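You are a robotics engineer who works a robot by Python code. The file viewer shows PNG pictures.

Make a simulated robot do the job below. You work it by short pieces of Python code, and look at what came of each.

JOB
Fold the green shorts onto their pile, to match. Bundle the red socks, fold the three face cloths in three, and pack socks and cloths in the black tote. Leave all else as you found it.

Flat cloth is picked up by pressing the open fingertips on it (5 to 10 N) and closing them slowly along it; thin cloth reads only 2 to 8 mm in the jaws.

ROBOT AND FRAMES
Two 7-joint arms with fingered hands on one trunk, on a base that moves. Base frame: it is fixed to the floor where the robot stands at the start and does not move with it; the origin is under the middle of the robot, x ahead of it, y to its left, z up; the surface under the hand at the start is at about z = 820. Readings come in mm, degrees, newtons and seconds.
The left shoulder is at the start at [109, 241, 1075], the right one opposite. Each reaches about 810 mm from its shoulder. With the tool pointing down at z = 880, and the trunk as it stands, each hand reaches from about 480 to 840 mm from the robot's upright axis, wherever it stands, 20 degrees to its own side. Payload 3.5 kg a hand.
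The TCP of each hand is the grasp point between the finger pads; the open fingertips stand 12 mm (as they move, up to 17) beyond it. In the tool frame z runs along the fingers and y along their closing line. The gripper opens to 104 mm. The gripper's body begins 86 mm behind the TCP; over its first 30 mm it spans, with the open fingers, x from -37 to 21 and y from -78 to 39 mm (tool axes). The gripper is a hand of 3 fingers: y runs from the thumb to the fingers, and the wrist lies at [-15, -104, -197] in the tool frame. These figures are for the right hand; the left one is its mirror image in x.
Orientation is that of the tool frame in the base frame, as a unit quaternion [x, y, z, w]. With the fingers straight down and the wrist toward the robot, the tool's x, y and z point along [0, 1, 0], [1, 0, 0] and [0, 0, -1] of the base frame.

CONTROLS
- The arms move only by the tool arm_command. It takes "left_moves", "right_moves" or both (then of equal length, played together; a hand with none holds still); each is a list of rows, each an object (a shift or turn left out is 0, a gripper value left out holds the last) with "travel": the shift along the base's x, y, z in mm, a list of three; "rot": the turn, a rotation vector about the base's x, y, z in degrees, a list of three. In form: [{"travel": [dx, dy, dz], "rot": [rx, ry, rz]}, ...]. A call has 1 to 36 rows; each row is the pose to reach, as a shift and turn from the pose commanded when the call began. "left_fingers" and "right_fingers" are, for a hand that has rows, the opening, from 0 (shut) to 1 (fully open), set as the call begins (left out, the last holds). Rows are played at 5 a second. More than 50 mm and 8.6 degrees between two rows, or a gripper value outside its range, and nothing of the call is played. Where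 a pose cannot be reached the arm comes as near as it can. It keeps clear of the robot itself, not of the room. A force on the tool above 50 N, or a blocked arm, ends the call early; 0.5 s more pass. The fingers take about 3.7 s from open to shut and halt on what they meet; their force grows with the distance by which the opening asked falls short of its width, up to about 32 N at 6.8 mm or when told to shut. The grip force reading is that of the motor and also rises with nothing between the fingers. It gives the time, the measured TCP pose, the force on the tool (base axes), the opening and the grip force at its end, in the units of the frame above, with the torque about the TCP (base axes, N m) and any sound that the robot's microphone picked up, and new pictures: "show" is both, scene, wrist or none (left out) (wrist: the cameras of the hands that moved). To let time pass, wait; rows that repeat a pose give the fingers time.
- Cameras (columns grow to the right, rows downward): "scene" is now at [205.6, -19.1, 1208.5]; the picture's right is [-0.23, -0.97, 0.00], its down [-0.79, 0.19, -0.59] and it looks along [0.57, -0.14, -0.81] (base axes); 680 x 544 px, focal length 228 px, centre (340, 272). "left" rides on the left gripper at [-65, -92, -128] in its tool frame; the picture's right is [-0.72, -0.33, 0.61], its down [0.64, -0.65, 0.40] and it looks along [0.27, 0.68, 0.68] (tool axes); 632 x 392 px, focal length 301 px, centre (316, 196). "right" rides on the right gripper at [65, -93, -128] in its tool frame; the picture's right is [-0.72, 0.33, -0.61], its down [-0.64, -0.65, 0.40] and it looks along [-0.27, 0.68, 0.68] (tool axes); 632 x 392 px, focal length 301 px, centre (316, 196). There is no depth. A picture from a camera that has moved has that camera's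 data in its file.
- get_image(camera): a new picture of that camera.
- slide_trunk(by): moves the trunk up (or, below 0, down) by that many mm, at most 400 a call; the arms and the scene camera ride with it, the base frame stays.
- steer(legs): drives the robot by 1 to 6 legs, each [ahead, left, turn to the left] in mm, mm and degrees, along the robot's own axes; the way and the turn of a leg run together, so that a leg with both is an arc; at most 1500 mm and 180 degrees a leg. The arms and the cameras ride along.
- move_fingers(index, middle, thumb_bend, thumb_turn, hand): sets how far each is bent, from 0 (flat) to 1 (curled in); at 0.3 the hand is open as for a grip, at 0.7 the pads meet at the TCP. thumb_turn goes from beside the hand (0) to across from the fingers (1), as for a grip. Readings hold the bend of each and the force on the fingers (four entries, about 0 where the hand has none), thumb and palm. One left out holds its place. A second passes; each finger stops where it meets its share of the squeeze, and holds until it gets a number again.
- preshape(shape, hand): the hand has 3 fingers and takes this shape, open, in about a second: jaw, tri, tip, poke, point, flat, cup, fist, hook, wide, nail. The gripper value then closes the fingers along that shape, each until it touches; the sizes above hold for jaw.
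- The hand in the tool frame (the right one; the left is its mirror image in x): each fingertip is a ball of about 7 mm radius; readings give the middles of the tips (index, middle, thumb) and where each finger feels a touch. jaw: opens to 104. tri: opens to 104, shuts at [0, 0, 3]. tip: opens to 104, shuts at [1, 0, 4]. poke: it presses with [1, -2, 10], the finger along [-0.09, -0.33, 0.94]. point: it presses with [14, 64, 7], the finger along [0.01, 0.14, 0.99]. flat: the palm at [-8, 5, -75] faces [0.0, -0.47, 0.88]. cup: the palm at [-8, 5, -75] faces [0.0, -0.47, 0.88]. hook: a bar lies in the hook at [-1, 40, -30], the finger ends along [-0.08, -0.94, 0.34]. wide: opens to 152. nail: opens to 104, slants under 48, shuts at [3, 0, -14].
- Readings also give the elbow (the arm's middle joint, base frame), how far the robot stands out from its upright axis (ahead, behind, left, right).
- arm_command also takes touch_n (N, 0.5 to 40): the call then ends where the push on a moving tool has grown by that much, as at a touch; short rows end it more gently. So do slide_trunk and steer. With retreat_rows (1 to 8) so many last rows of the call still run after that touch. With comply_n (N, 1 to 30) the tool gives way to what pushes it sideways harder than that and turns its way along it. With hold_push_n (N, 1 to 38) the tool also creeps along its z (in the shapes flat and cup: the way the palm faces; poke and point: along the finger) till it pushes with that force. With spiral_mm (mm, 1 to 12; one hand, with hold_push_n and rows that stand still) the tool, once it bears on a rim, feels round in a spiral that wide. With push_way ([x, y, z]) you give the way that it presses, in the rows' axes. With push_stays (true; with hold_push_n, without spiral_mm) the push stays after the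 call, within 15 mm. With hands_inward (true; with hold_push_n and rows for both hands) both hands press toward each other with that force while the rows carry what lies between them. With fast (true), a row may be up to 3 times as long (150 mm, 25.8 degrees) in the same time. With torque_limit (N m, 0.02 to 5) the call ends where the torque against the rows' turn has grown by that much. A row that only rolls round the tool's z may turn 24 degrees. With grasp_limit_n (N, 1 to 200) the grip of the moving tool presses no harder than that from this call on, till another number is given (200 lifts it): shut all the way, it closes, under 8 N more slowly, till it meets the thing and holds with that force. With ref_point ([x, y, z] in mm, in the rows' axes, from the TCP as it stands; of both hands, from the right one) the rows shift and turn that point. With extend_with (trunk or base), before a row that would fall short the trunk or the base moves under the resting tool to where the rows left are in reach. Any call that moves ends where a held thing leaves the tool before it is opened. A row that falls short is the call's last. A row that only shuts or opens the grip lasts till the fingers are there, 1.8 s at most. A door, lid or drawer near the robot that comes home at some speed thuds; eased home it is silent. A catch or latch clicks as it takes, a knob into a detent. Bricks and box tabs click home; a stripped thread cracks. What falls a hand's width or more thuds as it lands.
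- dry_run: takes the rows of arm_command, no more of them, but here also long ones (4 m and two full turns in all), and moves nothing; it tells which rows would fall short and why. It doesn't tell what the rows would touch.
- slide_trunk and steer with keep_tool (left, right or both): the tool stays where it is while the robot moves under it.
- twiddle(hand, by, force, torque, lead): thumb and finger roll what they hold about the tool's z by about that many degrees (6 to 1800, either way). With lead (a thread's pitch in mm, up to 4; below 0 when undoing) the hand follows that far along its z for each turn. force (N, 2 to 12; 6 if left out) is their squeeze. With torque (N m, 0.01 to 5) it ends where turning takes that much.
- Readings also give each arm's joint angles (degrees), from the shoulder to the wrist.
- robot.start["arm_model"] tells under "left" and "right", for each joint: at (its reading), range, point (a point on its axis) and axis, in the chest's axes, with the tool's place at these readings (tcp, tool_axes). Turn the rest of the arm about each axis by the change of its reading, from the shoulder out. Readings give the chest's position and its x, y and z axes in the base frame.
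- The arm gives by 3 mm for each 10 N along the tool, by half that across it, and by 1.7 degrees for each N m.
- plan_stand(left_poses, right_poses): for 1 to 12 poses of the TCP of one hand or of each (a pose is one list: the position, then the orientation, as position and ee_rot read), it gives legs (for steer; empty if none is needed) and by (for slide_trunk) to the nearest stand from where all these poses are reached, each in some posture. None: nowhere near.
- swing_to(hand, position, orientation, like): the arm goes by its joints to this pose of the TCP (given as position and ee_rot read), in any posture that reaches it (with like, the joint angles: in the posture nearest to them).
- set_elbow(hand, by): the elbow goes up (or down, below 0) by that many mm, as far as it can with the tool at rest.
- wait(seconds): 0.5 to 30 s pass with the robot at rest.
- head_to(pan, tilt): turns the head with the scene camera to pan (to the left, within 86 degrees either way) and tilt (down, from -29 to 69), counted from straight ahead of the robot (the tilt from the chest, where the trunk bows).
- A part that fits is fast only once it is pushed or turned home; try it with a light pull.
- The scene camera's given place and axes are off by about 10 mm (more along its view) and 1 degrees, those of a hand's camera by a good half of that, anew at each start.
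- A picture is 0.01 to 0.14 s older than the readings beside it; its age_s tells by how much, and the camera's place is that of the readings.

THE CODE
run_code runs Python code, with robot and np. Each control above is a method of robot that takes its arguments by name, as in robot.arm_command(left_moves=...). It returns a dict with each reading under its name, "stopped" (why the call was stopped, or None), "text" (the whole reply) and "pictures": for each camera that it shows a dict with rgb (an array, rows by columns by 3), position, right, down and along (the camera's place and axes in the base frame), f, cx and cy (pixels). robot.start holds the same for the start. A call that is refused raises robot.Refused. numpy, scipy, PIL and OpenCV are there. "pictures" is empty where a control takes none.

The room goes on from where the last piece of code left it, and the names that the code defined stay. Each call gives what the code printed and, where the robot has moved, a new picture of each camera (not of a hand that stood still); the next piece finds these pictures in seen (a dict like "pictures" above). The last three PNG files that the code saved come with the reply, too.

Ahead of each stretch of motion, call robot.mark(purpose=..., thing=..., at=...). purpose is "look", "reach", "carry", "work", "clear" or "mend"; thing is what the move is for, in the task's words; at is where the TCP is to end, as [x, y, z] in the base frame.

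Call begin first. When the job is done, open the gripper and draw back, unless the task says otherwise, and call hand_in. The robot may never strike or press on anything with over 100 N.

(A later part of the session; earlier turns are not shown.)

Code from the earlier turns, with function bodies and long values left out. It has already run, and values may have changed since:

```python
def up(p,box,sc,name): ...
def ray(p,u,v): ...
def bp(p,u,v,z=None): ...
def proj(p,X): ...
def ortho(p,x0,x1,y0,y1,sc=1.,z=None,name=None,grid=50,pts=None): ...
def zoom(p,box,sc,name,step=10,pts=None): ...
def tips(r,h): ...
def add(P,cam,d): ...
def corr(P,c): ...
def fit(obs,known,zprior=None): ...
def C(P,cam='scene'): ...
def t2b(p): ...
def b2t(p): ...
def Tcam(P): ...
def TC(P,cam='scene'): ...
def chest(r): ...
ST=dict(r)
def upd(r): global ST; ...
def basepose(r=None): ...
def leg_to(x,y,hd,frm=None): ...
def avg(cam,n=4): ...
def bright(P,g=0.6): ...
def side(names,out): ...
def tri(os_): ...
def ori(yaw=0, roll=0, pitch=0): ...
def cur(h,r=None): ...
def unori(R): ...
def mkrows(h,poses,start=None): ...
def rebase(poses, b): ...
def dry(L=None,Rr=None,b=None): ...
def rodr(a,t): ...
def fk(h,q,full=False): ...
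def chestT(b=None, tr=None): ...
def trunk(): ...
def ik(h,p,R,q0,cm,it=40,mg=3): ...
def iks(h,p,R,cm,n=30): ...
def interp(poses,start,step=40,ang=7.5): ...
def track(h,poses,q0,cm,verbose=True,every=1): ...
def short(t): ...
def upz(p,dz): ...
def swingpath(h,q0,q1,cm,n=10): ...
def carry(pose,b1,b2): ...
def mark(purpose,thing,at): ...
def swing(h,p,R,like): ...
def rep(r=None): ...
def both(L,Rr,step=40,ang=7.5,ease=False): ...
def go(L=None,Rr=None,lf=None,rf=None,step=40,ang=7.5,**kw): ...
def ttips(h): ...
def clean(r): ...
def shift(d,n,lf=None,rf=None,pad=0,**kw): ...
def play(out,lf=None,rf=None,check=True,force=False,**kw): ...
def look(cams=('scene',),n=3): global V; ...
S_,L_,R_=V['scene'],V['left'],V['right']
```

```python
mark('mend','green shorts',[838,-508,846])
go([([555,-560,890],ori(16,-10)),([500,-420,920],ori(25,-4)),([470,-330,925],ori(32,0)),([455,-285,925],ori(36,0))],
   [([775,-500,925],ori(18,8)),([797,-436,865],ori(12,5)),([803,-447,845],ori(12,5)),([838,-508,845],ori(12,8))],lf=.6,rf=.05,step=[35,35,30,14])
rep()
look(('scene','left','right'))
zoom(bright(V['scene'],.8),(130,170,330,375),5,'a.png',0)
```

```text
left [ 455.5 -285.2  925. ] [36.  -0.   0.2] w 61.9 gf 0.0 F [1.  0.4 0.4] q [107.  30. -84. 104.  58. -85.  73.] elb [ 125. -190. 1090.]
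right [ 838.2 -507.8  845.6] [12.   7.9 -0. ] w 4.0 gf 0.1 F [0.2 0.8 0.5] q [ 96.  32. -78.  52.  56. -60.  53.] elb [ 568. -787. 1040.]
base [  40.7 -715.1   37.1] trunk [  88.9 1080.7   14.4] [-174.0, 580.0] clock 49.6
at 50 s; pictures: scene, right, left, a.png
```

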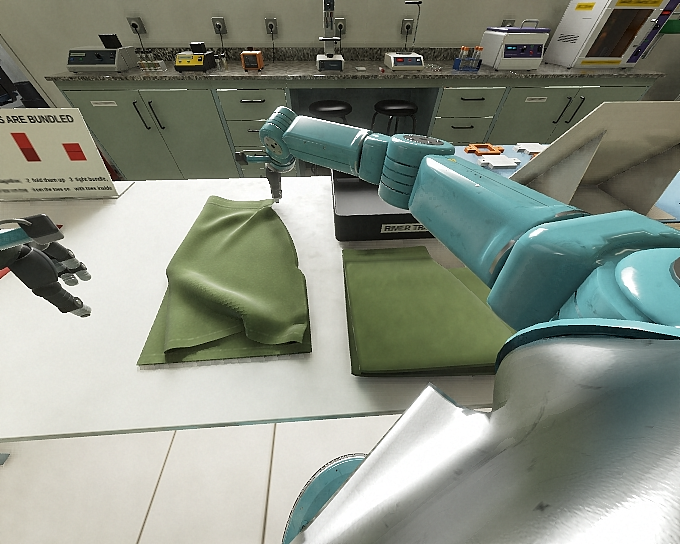

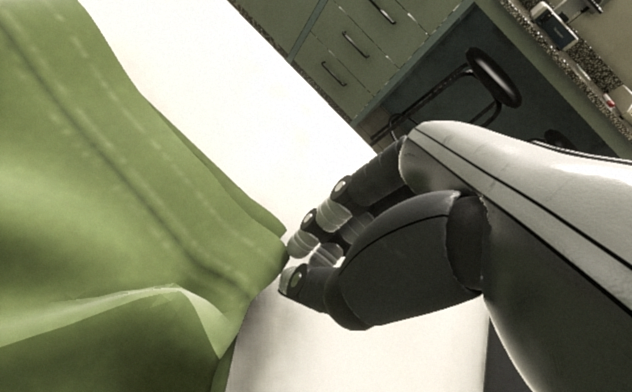

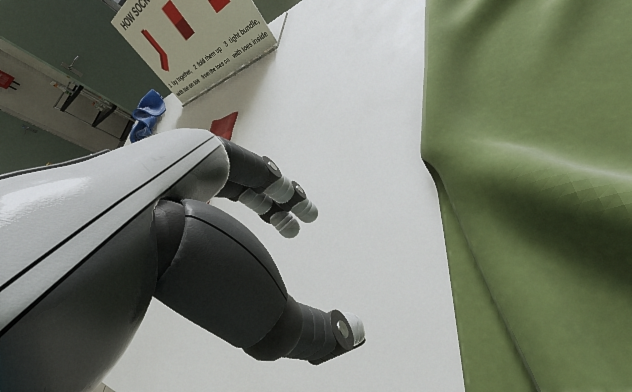

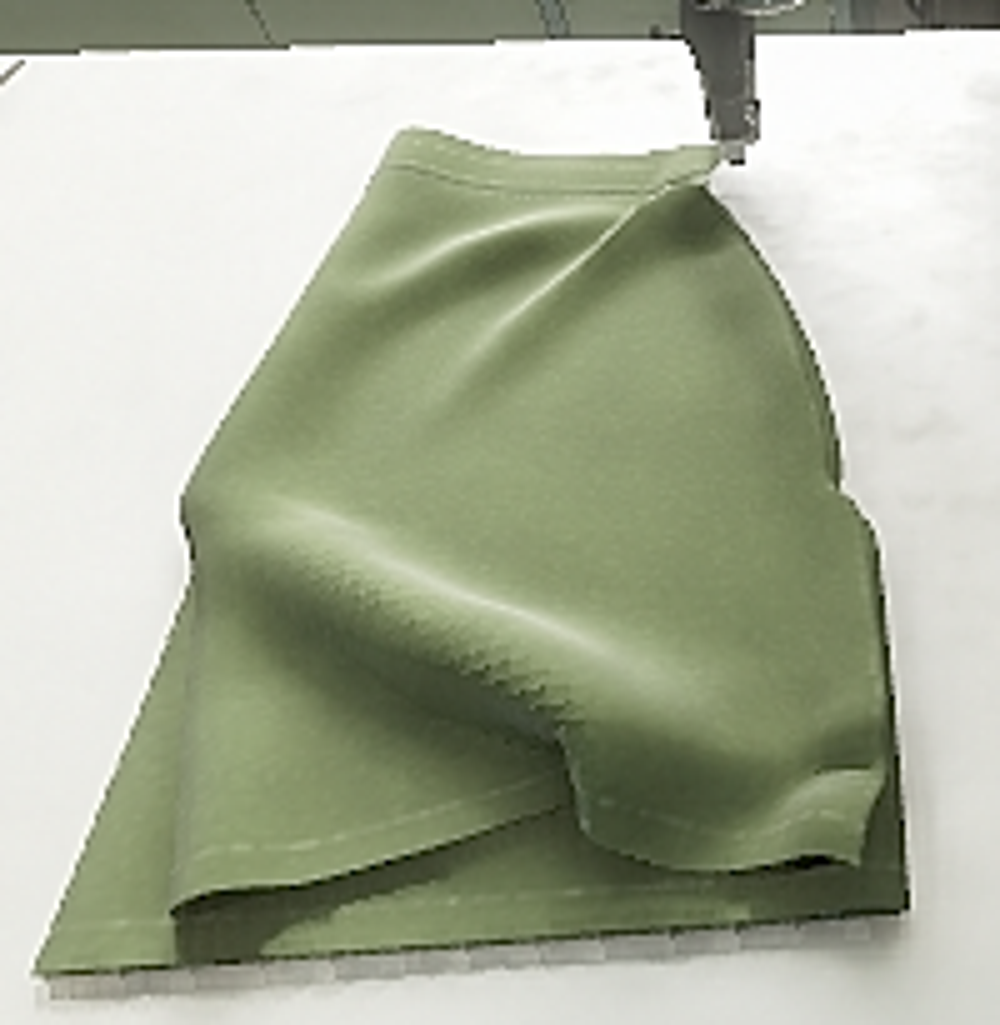

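```python
ortho(V['scene'],320,900,-1040,-260,1.5,z=835,name='a.png',grid=50,pts=[[580,-345],[580,-555]])
S3=(-110,-450,0);S4=(-200,-700,0)
qL=ST['left_joint angles'];qR=ST['right_joint angles']
yl,yr=-345,-555
qL,_=track('left',[([580,yl,836],ori()),([560,yl,1000],ori(0,0,15)),([560,yl,1140],ori(0,0,35))],qL,chestT(S3))
qR,_=track('right',[([580,yr,836],ori()),([560,yr,1000],ori(0,0,15)),([560,yr,1140],ori(0,0,35))],qR,chestT(S3))
path=[(620,1100,40),(540,1020,45),(450,935,52),(365,862,58)]
qL,_=track('left',[([x,yl-382,z],ori(0,0,p)) for x,z,p in path],qL,chestT(S4))
qR,_=track('right',[([x,yr-382,z],ori(0,0,p)) for x,z,p in path],qR,chestT(S4))
for q,pts,m in iks('right',[365,yr-382,862],ori(0,0,58),chestT(S4),60):
    if q[1]<90 and q[2]<0:print(q,pts[3],round(m))
```

```text
l 0 [ 580 -345  836] [ 0.  0. -0.] [ 98.2  22.  -88.2  75.5  52.9 -67.4  60.5] err 0 0 elb [ 287.1 -123.3 1045.2]
l 1 [ 560 -345 1000] [ 0.  0. 15.] [112.1  28.8 -84.   94.6  49.8 -77.8  68.1] err 0 0 elb [ 273.4  -89.2 1115.8]
l 2 [ 560 -345 1140] [ 0.  0. 35.] [122.1  30.3 -81.1 100.1  40.7 -79.2  70.8] err 0 0 elb [ 258.5  -81.6 1163.4]
r 0 [ 580 -555  836] [ 0.  0. -0.] [ 95.9  21.9 -84.4  75.7  50.7 -69.2  59.1] err 0 0 elb [ 286.  -776.5 1035.4]
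r 1 [ 560 -555 1000] [ 0.  0. 15.] [109.2  28.5 -80.1  94.6  47.8 -79.9  66.3] err 0 0 elb [ 275.5 -809.3 1104. ]
r 2 [ 560 -555 1140] [ 0.  0. 35.] [119.2  29.9 -77.2 100.1  38.9 -81.   68.7] err 0 0 elb [ 263.1 -816.3 1151.9]
l 0 [ 620 -727 1100] [ 0.  0. 40.] [115.3 -11.5 -85.5  30.5  31.3 -48.3  63.2] err 0 0 elb [ 192.6 -547.4 1132.4]
l 1 [ 540 -727 1020] [ 0.  0. 45.] [108.7   5.8 -94.1  77.4  12.5 -71.1  90.1] err 0 0 elb [ 210.5 -457.5 1096.1]
l 2 [ 450 -727  935] [ 0.  0. 52.] [  99.8    8.6 -104.1   98.8   -5.6  -91.3  103.9] err 0 0 elb [ 209.1 -441.8 1044.3]
l 3 [ 365 -727  862] [ 0.  0. 58.] [  90.     4.7 -115.9  105.5  -20.6 -109.   110.5] err 0 0 elb [ 198.2 -460.7  988. ]
r 0 [ 620 -937 1100] [ 0.  0. 40.] [111.   32.8 -79.5  66.7  37.3 -44.1  51.6] err 0 0 elb [  174.8 -1080.1  1111.7]
r 1 [ 540 -937 1020] [ 0.  0. 45.] [ 98.1  48.5 -79.5  99.6  12.  -52.4  75.6] err 0 0 elb [  128.6 -1147.6  1056.4]
r 2 [ 450 -937  935] [ 0.  0. 52.] [ 79.5  58.6 -81.1 120.6 -18.6 -61.7  94.3] err 0 0 elb [   74.8 -1183.   1003.1]
r 3 [ 365 -937  862] [ 0.  0. 58.] [ 61.9  62.2 -87.3 128.  -48.1 -72.3 106.9] err 0 0 elb [   31.4 -1194.    964.5]
[  4.5  13.5  -5.4 128.  -21.  -24.8  30.9] [ -114.1 -1008.3   781.3] 16
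[ 35.8  57.9 -56.7 128.  -49.9 -61.3  96.6] [  -11.3 -1183.3   913.3] 16
[ 24.1  52.1 -42.  128.  -49.9 -54.1  89.4] [  -37.  -1166.8   881.9] 16
[  7.9  30.  -16.4 128.  -41.2 -34.4  62.3] [  -94.4 -1084.3   809.1] 16
[  88.8   59.2 -118.6  128.   -44.4  -82.7  117. ] [   74.3 -1186.5  1014.7] 16
[  9.6  34.5 -20.  128.  -44.2 -37.8  68.5] [  -86.1 -1103.    820.1] 16
[  7.2  27.9 -14.8 128.  -39.4 -32.9  59. ] [  -98.1 -1074.9   804.2] 16
[  74.4   61.8 -101.7  128.   -46.7  -76.9  111.3] [   50.3 -1192.9   986.7] 16
[ 15.3  43.9 -29.6 128.  131.7  45.9 -99.9] [  -63.4 -1139.5   849. ] 16
[ 24.   52.1 -41.9 128.  130.2  54.  -90.7] [  -37.2 -1166.7   881.6] 16
[ 37.   58.3 -58.1 128.  130.2  61.9 -82.9] [   -9.1 -1184.3   916. ] 16
[  4.1   8.   -2.1 128.  -10.6 -23.2  16.9] [-117.1 -981.3  776.5] 16
[  97.    56.3 -128.5  128.   137.5   86.5  -58.9] [   90.6 -1178.8  1033.6] 16
[  13.2   41.1  -26.4  128.   132.7   43.4 -103.2] [  -70.9 -1129.2   839.5] 16
[ 31.7  56.4 -51.7 128.  -50.  -59.1  94.4] [  -19.5 -1179.1   903.5] 16
[  82.2   60.7 -110.8  128.   -45.6  -80.   114.3] [   62.7 -1190.4  1001.5] 16
[ 46.6  60.8 -69.6 128.1 130.7  66.4 -78.7] [    7.8 -1190.5   936.5] 16
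[   5.3   19.5   -9.1  128.   149.9   27.6 -136. ] [ -109.1 -1036.8   789. ] 14
[ 104.5   52.1 -138.1  128.   -40.   -90.8  126. ] [  108.7 -1166.7  1054.3] 9
[ 104.9   51.8 -138.6  128.   -39.8  -91.1  126.3] [  109.8 -1165.8  1055.6] 8
[ 104.9   51.8 -138.7  128.   -39.8  -91.1  126.3] [  109.8 -1165.8  1055.7] 8
at 50 s; pictures: a.png
```

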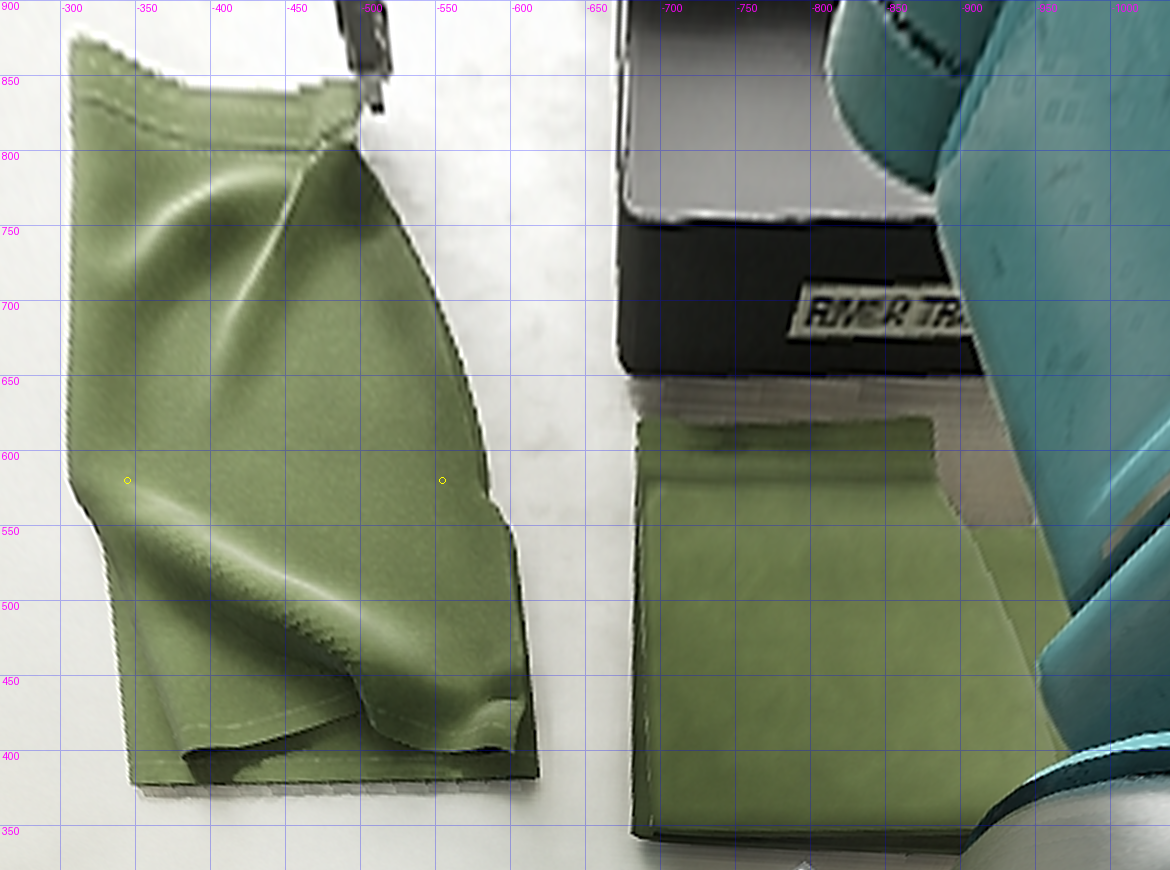

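```python
mark('reach','green shorts',[580,-555,930])
go(None,[([815,-505,885],ori(16,5)),([654,-383,930],ori(37,0))],rf=.6,step=[25,40])
upd(robot.steer(legs=[leg_to(*S3)]))
upd(robot.head_to(pan=-8,tilt=46))
rep()
look(('scene','left','right'))
ortho(V['scene'],320,900,-700,-260,1.5,z=835,name='t1.png',grid=50,pts=[[580,-345],[580,-555]])
ortho(V['left'],320,900,-700,-260,1.5,z=835,name='t2.png',grid=50,pts=[[580,-345],[580,-555]])
side(['t1.png','t2.png'],'a.png')
```

```text
left [ 477.4 -351.5  925.2] [-1.2  0.   0.2] w 61.9 gf 0.0 F [0.5 0.6 0.6] q [107.  30. -84. 104.  58. -85.  73.] elb [ 270.  -76. 1091.]
right [ 576.7 -548.9  929.2] [-0.2  0.   0.2] w 63.4 gf 0.1 F [-0.2  0.   0.4] q [104.  22. -79.  76.  57. -78.  54.] elb [ 286. -768. 1079.]
base [-113.3 -444.    -0. ] trunk [  89.4 1081.    14.4] [-175.0, 579.0] clock 55.5
at 55 s; pictures: scene, right, left, a.png
```

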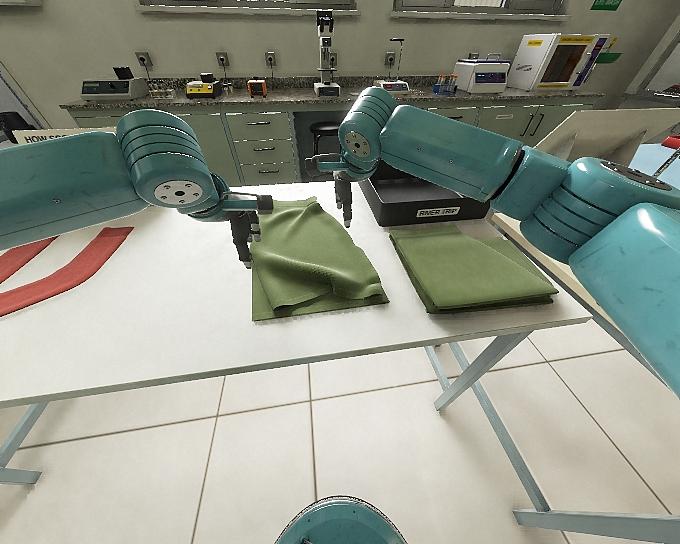

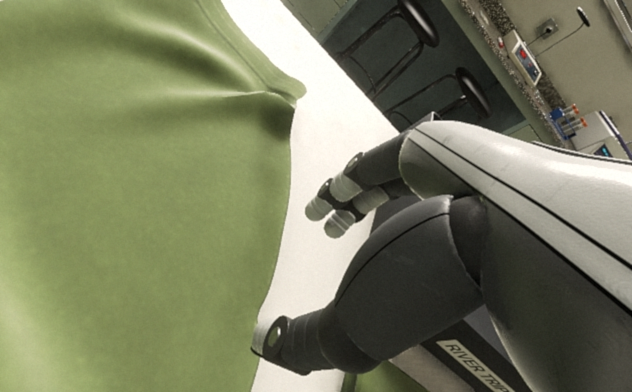

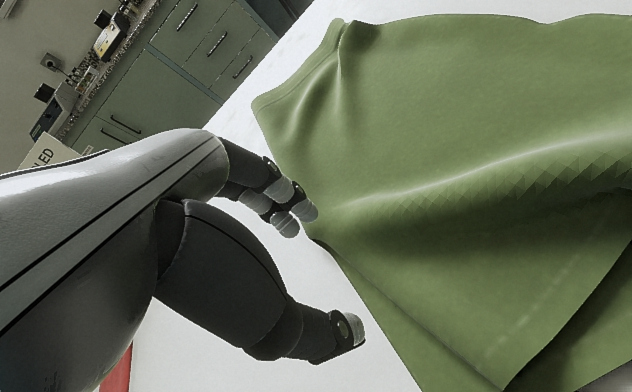

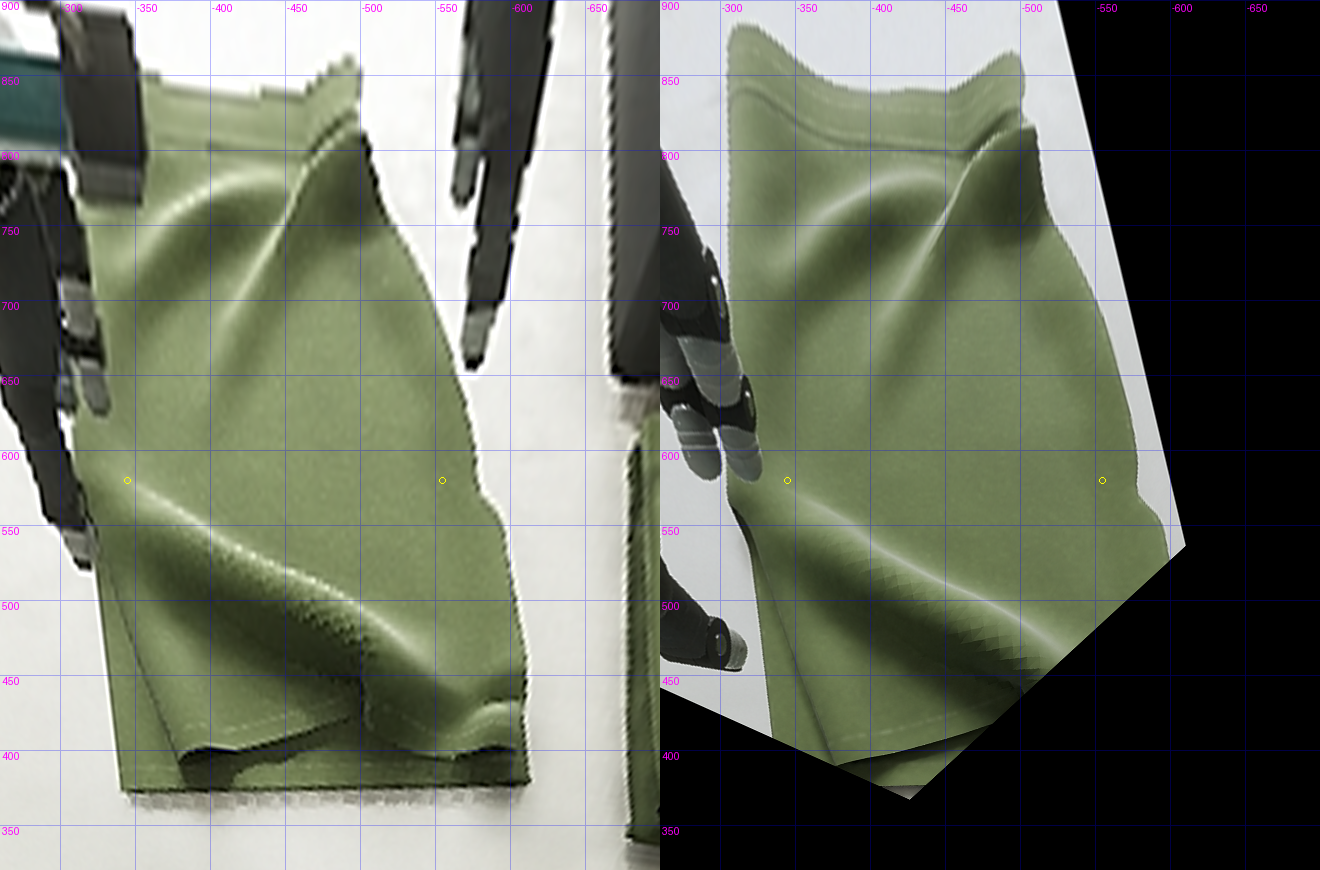

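```python
mark('reach','green shorts',[580,-552,835])
go([([565,-343,890],ori(0,0,-1)),([580,-342,865],ori(0,0,-2)),([580,-342,837],ori(0,0,-2))],[([579,-551,890],ori(0,0,-1)),([580,-552,865],ori(0,0,-2)),([580,-552,837],ori(0,0,-2))],lf=.55,rf=.55,step=[35,20,12])
rep()
Z={'left':[0,0,0],'right':[0,0,0]}
shift(Z,4,hold_push_n=9);rep()
shift(Z,12,lf=0,rf=0,hold_push_n=9);rep()
```

```text
left [ 580.  -342.5  837.7] [-0.   0.  -1.9] w 56.9 gf 0.0 F [0.3 1.1 1.2] q [ 98.  20. -87.  72.  55. -68.  58.] elb [ 288. -126. 1046.]
right [ 579.9 -551.7  837.4] [-0.2  0.2 -2. ] w 56.2 gf 0.0 F [-0.5  0.3  1. ] q [ 95.  21. -81.  72.  52. -71.  55.] elb [ 284. -765. 1031.]
base [-113.2 -444.    -0. ] trunk [  89.4 1080.3   14.4] [-175.0, 579.0] clock 57.5
left [ 580.3 -342.   835.8] [ 0.1 -0.1 -1.3] w 56.9 gf 0.1 F [0.2 1.4 7.5] q [ 98.  20. -87.  72.  54. -68.  58.] elb [ 287. -126. 1044.]
right [ 580.1 -551.5  835. ] [-0.2  0.3 -1.5] w 56.5 gf 0.1 F [-0.6 -0.2  8. ] q [ 94.  21. -81.  73.  51. -70.  56.] elb [ 283. -765. 1029.]
base [-113.3 -444.    -0. ] trunk [  88.3 1080.6   14.4] [-175.0, 579.0] clock 58.5
left [ 580.1 -343.2  835.7] [-0.2 -0.3 -1.6] w 0.4 gf 32.1 F [0.4 0.1 9.1] q [ 98.  20. -87.  72.  55. -68.  58.] elb [ 288. -126. 1044.]
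right [ 579.5 -551.3  835.8] [-0.   0.2 -1.6] w 0.0 gf 32.3 F [-1.1  1.   9.2] q [ 94.  21. -81.  72.  51. -70.  55.] elb [ 284. -765. 1029.]
base [-113.2 -444.    -0. ] trunk [  88.1 1080.4   14.4] [-175.0, 579.0] clock 63.9
at 64 s; pictures: scene, right, left
```

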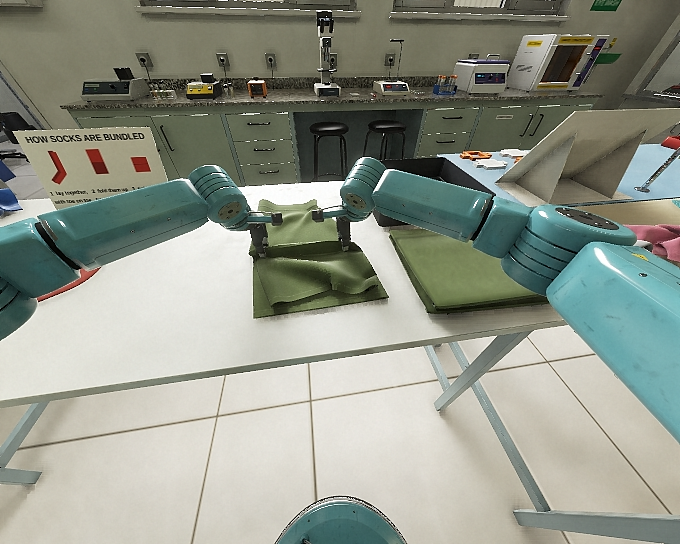

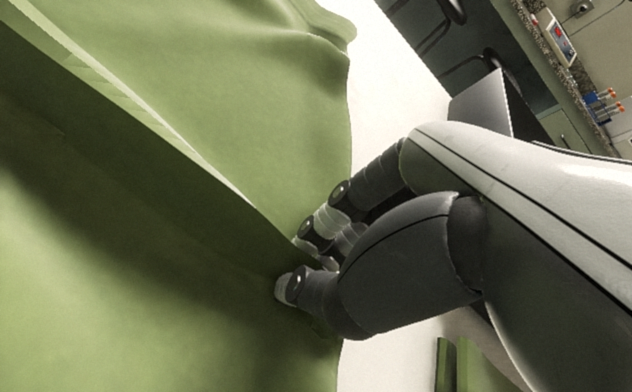

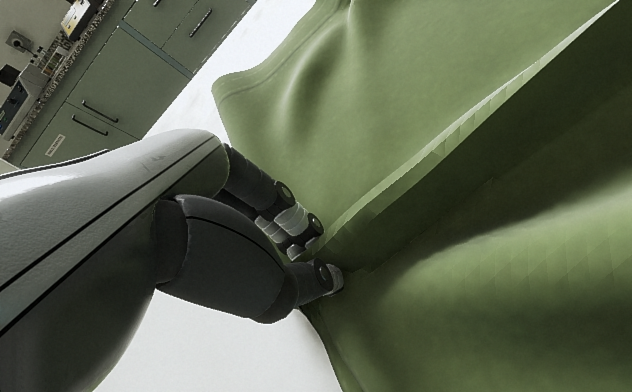

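```python
look(('scene',))
ortho(V['scene'],320,900,-700,-260,1.3,z=835,name='t1.png',grid=50)
mark('work','green shorts',[575,-552,915])
go([([577,-341,915],ori(0,0,5))],[([577,-553,915],ori(0,0,5))],step=14)
rep()
look(('scene','left','right'))
zoom(bright(V['scene'],.8),(230,180,410,335),5,'t2.png',0)
side(['t1.png','t2.png'],'a.png')
```

```text
left [ 576.8 -340.5  909. ] [0.1 0.2 4.4] w 0.0 gf 32.2 F [ 0.9 -2.4 -0.5] q [104.  24. -86.  81.  53. -73.  62.] elb [ 283. -109. 1077.]
right [ 577.4 -553.1  909.9] [0.  0.  4.5] w 0.0 gf 31.7 F [-0.5  2.8 -1.2] q [ 99.  24. -78.  82.  49. -76.  58.] elb [ 281. -782. 1057.]
base [-113.3 -444.    -0. ] trunk [  89.8 1080.7   14.4] [-175.0, 579.0] clock 66.1
at 66 s; pictures: scene, right, left, a.png
```

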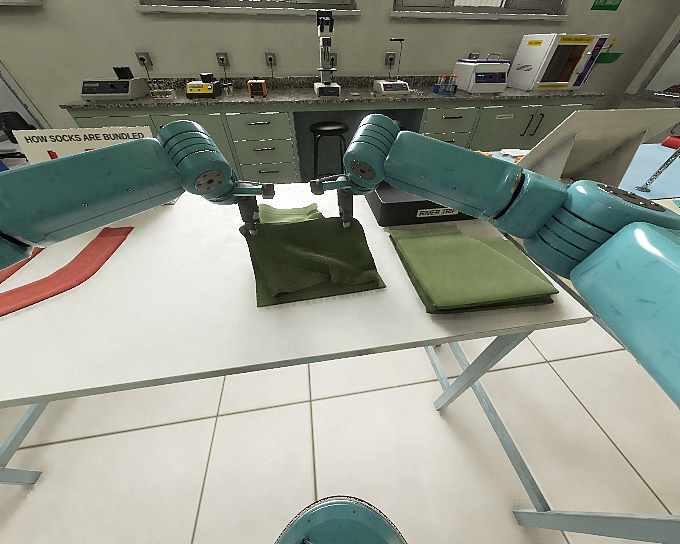

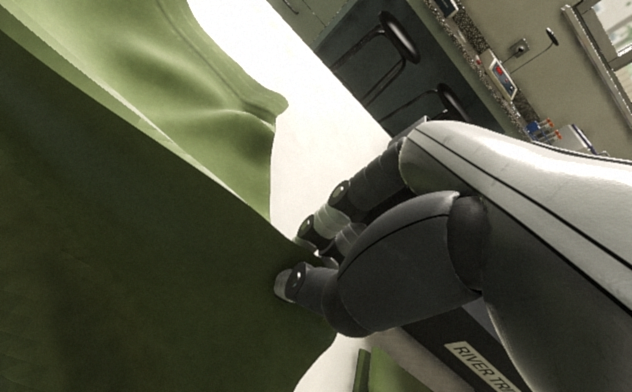

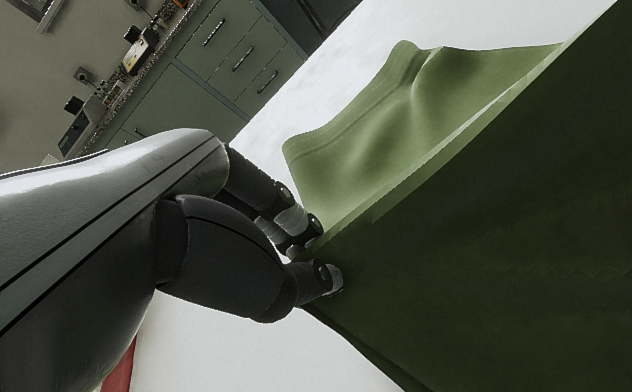

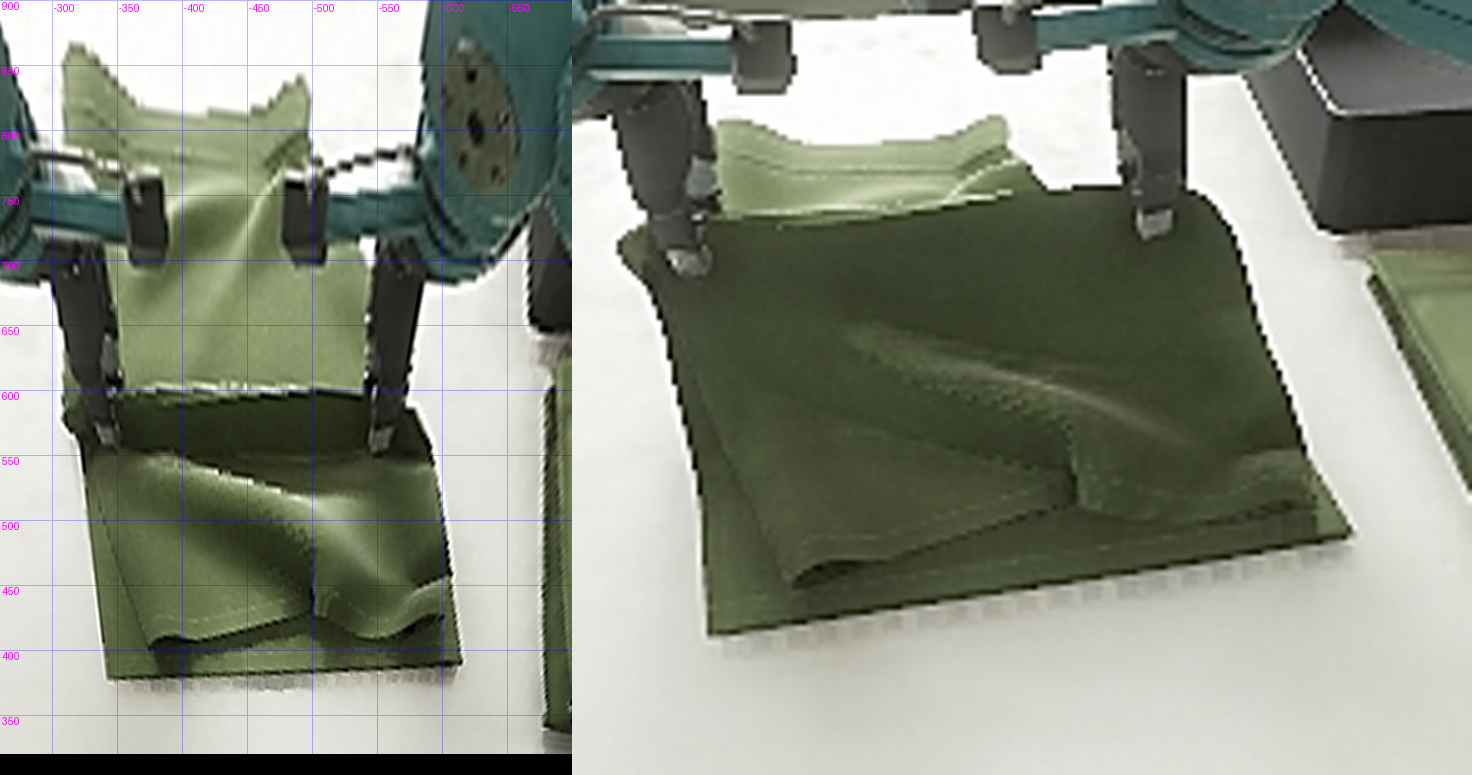

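```python
mark('carry','green shorts',[600,-552,1140])
go([([590,-342,1020],ori(0,0,18)),([600,-342,1140],ori(0,0,35))],[([590,-552,1020],ori(0,0,18)),([600,-552,1140],ori(0,0,35))],step=22)
rep()
look(('scene','left','right'))
zoom(bright(V['scene'],.7),(200,60,440,300),4,'a.png',0)
```

```text
left [ 599.7 -341.7 1140.1] [ 0.3  0.  35.1] w 0.0 gf 32.0 F [ 1.3  0.5 -1. ] q [120.  26. -80.  89.  39. -74.  66.] elb [ 268.  -97. 1155.]
right [ 599.9 -552.6 1139.3] [ 0.3 -0.3 35.1] w 0.0 gf 32.3 F [-0.1  0.6 -1.2] q [116.  26. -74.  90.  36. -75.  62.] elb [ 271. -793. 1139.]
base [-113.2 -444.    -0. ] trunk [  89.3 1081.2   14.4] [-175.0, 579.0] clock 69.5
at 71 s; pictures: scene, right, left, a.png
```

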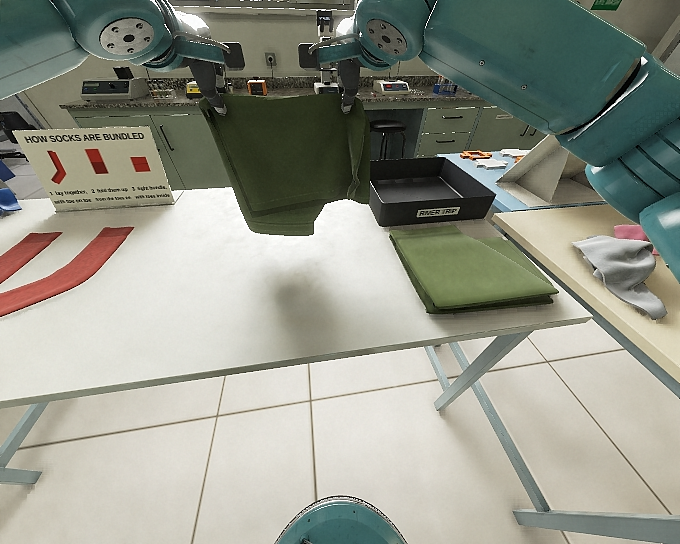

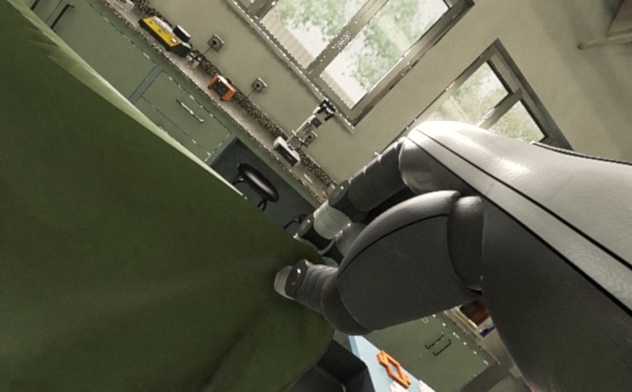

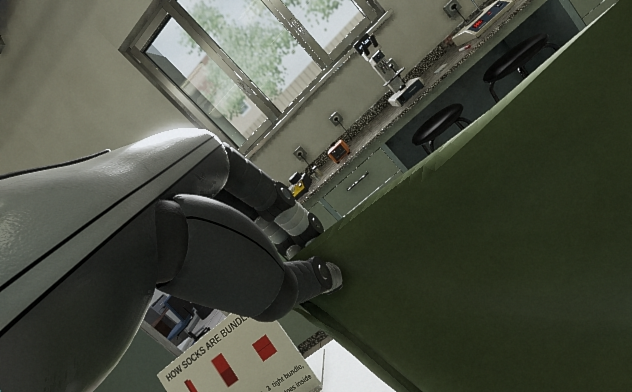

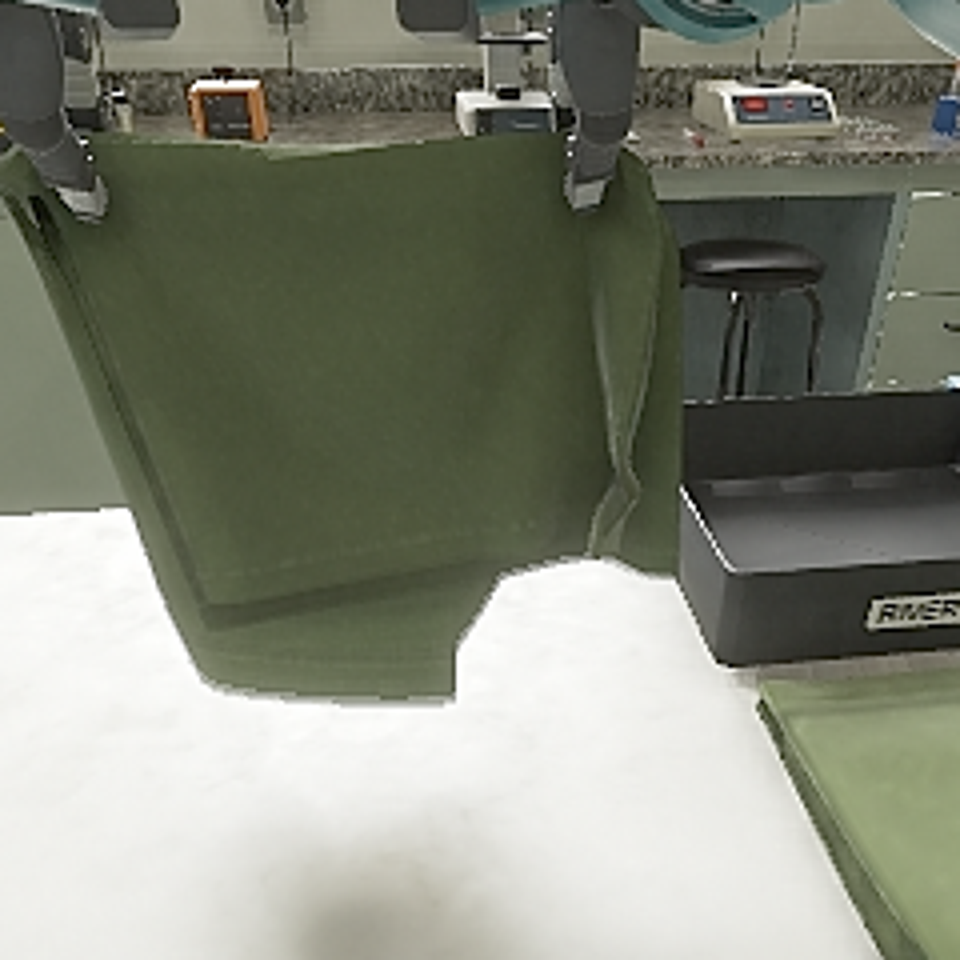

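```python
def bpx(P,u,v,x):
    d=ray(P,u,v);o=np.array(P['position']);return o+d*(x-o[0])/d[0]
for uv in ((253,232),(313,235),(252,216),(369,203),(201,101),(367,115)):print(uv,bpx(V['scene'],*uv,615))
S4=(-195,-715,0)
mark('carry','green shorts',[615,-935,1120])
upd(robot.steer(legs=[leg_to(*S4)]));rep()
look(('scene',))
ortho(V['scene'],280,700,-1050,-620,2,z=843,name='a.png',grid=50)
for uv in ((253,232),(313,235)):print(uv,bpx(V['scene'],*uv,cur('left')[0][0]+15))
```

```text
(253, 232) [ 615.  -324.4  872.4]
(313, 235) [ 615.  -473.3  848. ]
(252, 216) [ 615.  -333.6  917.3]
(369, 203) [ 615.  -618.5  929.6]
(201, 101) [ 615.  -307.6 1139.2]
(367, 115) [ 615.  -596.8 1113. ]
left [ 518.2 -609.4 1139.7] [ 0.4  0.  35.3] w 0.0 gf 32.1 F [ 1.3 -0.5 -1.2] q [119.  26. -80.  89.  38. -74.  66.] elb [ 186. -365. 1155.]
right [ 519.2 -820.6 1139.3] [ 0.  -0.2 35. ] w 0.0 gf 31.8 F [-0.1  1.2 -1.2] q [116.  26. -75.  89.  36. -76.  62.] elb [  191. -1061.  1140.]
base [-196.3 -714.1    0.1] trunk [  91.3 1081.2   14.4] [-175.0, 579.0] clock 73.1
(253, 232) [ 533.2 -593.   872.7]
(313, 235) [ 533.2 -741.9  848.6]
at 73 s; pictures: scene, right, left, a.png
```

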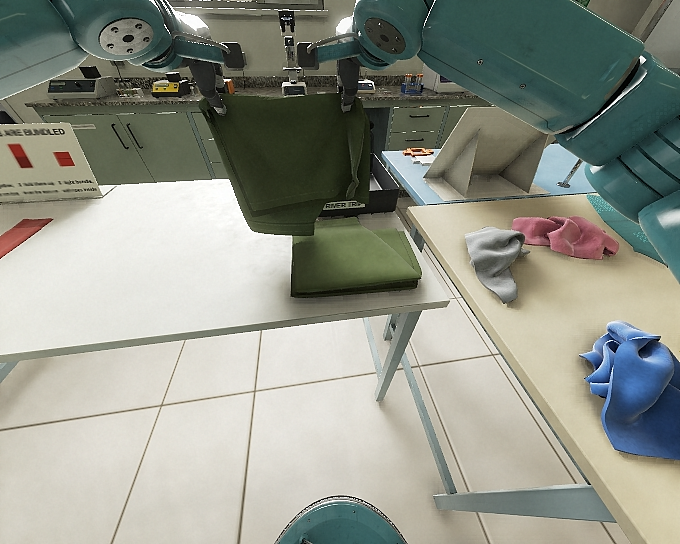

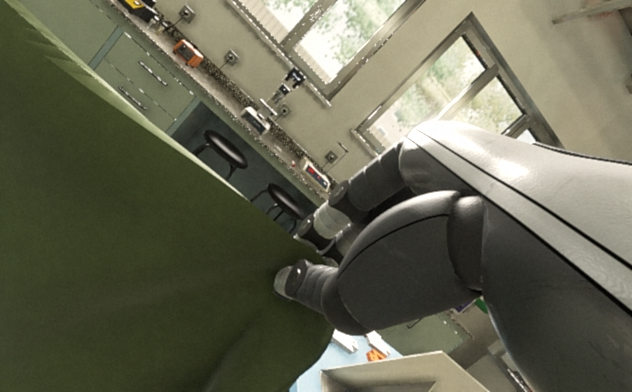

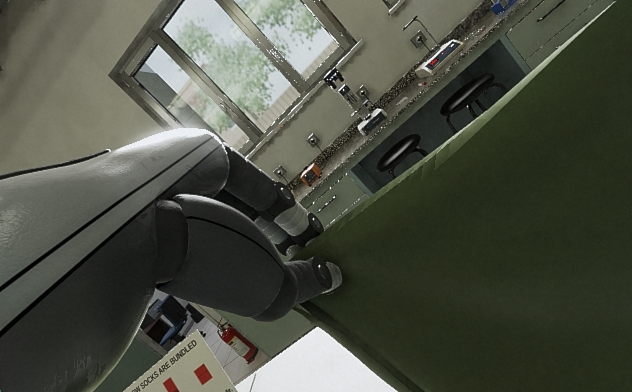

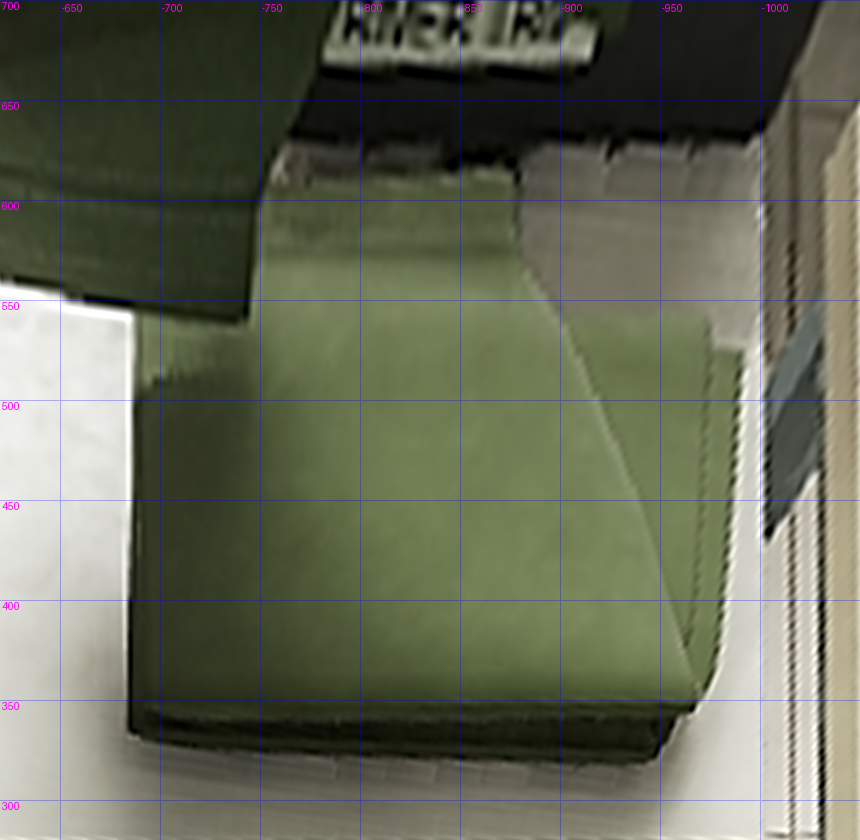

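```python
def two(x,z,p,yl=-723.,sep=210.): return ([x,yl,z],ori(0,0,p)),([x,yl-sep,z],ori(0,0,p))
W=[two(590,1145,40,-715),two(622,1135,43,-726),two(622,1100,44,-727),two(560,1040,46,-726),two(500,982,50,-725)]
go([w[0] for w in W],[w[1] for w in W],step=[25,14,12,16,18])
rep()
look(('scene','left','right'))
zoom(bright(V['scene'],.7),(220,100,460,320),4,'a.png',0)
```

```text
left [ 499.7 -725.5  982. ] [-0.1  0.1 50. ] w 0.0 gf 32.4 F [ 1.1  0.  -0.5] q [102.  12. -96.  93.  -1. -82.  95.] elb [ 215. -440. 1059.]
right [ 499.5 -935.7  982.4] [-0.1  0.1 50. ] w 0.0 gf 31.5 F [0.1 0.2 0.1] q [ 84.  52. -74. 113.  -5. -59.  83.] elb [  113. -1174.  1011.]
base [-196.4 -714.5    0.1] trunk [  91.4 1080.8   14.4] [-175.0, 579.0] clock 79.8
at 80 s; pictures: scene, right, left, a.png
```

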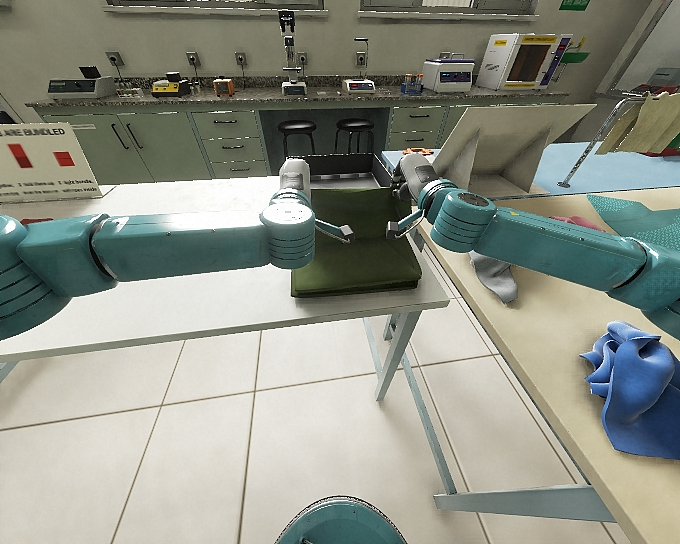

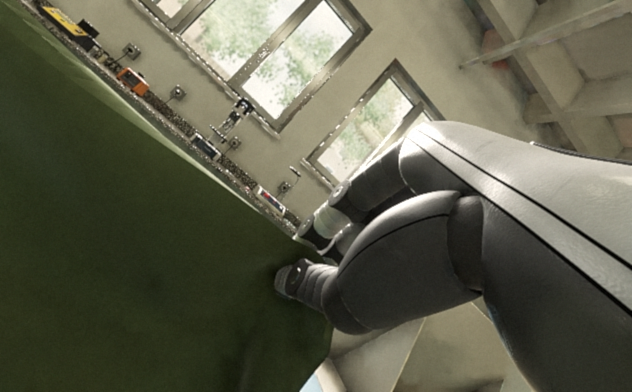

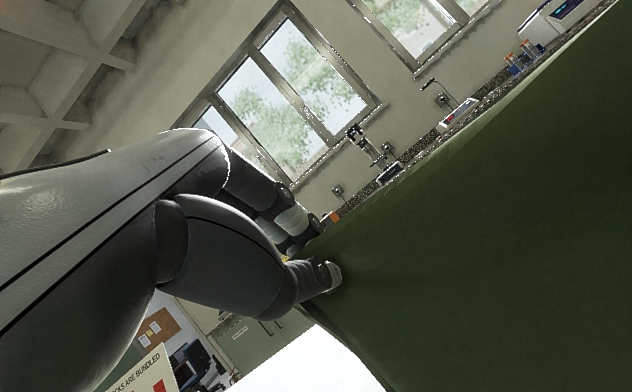

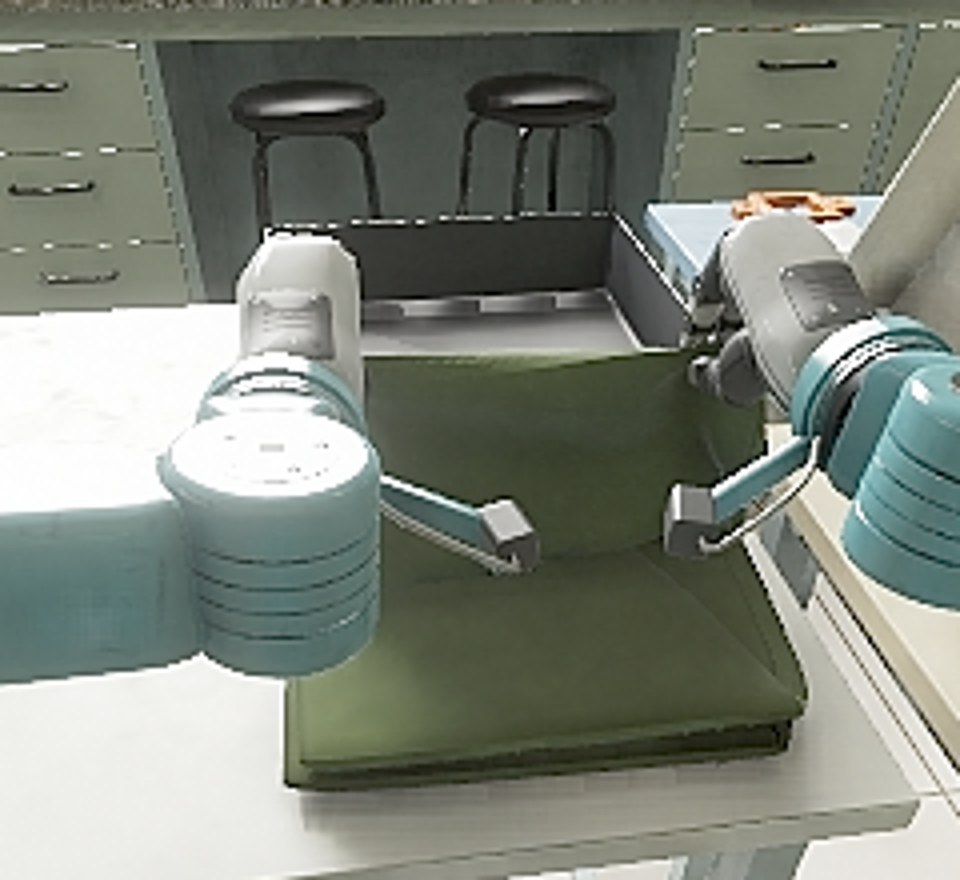

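```python
print('blue heap',bp(V['scene'],620,330,850),bp(V['scene'],640,455,822),bp(V['scene'],582,355,840))
upd(robot.set_elbow(hand='right',by=50));rep()
mark('carry','green shorts',[354,-933,868])
W=[two(425,920,50,-724)]
go([w[0] for w in W],[w[1] for w in W],step=18);rep()
if b2t(ST['right_elbow'])[2]>985:
    W=[two(356,868,51,-723)]
    go([w[0] for w in W],[w[1] for w in W],step=15);rep()
look(('scene','left','right'))
zoom(bright(V['scene'],.7),(240,140,460,340),4.5,'a.png',0)
```

```text
blue heap [  167.5 -1264.    850. ] [   12.4 -1141.1   822. ] [  139.8 -1167.1   840. ]
left [ 499.8 -725.8  982.3] [-0.2  0.2 49.8] w 0.0 gf 32.2 F [ 1.1  0.2 -0.6] q [102.  12. -96.  93.  -1. -82.  95.] elb [ 215. -440. 1059.]
right [ 499.4 -935.7  982.2] [ 0.   0.  49.9] w 0.0 gf 31.8 F [-0.1 -0.1  0.3] q [101.  53. -95. 113.  -5. -60.  96.] elb [  120. -1177.  1062.]
base [-196.4 -714.5    0.1] trunk [  91.3 1081.    14.4] [-175.0, 579.0] clock 81.2
left [ 425.  -723.8  919.7] [-0.3  0.3 50. ] w 0.0 gf 31.9 F [ 1.7  0.2 -0.6] q [  95.   13. -102.  107.   -9.  -96.  100.] elb [ 209. -434. 1022.]
right [ 425.  -934.   919.7] [-0.1 -0.  49.9] w 0.0 gf 32.2 F [-0.  -0.2  0.1] q [ 91.  58. -98. 127. -18. -71. 101.] elb [   92. -1196.  1030.]
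base [-196.4 -714.5    0.1] trunk [  91.3 1080.9   14.4] [-175.0, 579.0] clock 82.9
left [ 355.7 -722.7  869.6] [ 0.6 -0.5 51.2] w 0.0 gf 31.6 F [4.2 0.4 2.2] q [  82.   12. -104.  114.  -23. -106.   98.] elb [ 190. -438.  958.]
right [ 356.6 -932.7  870.7] [ 0.3 -0.3 51.4] w 0.0 gf 32.2 F [2.7 0.2 5.1] q [  82.   61. -106.  135.  -35.  -80.  106.] elb [   70. -1204.  1004.]
base [-196.3 -714.6    0.1] trunk [  90.7 1081.9   14.4] [-175.0, 579.0] clock 84.7
at 85 s; pictures: scene, right, left, a.png
```

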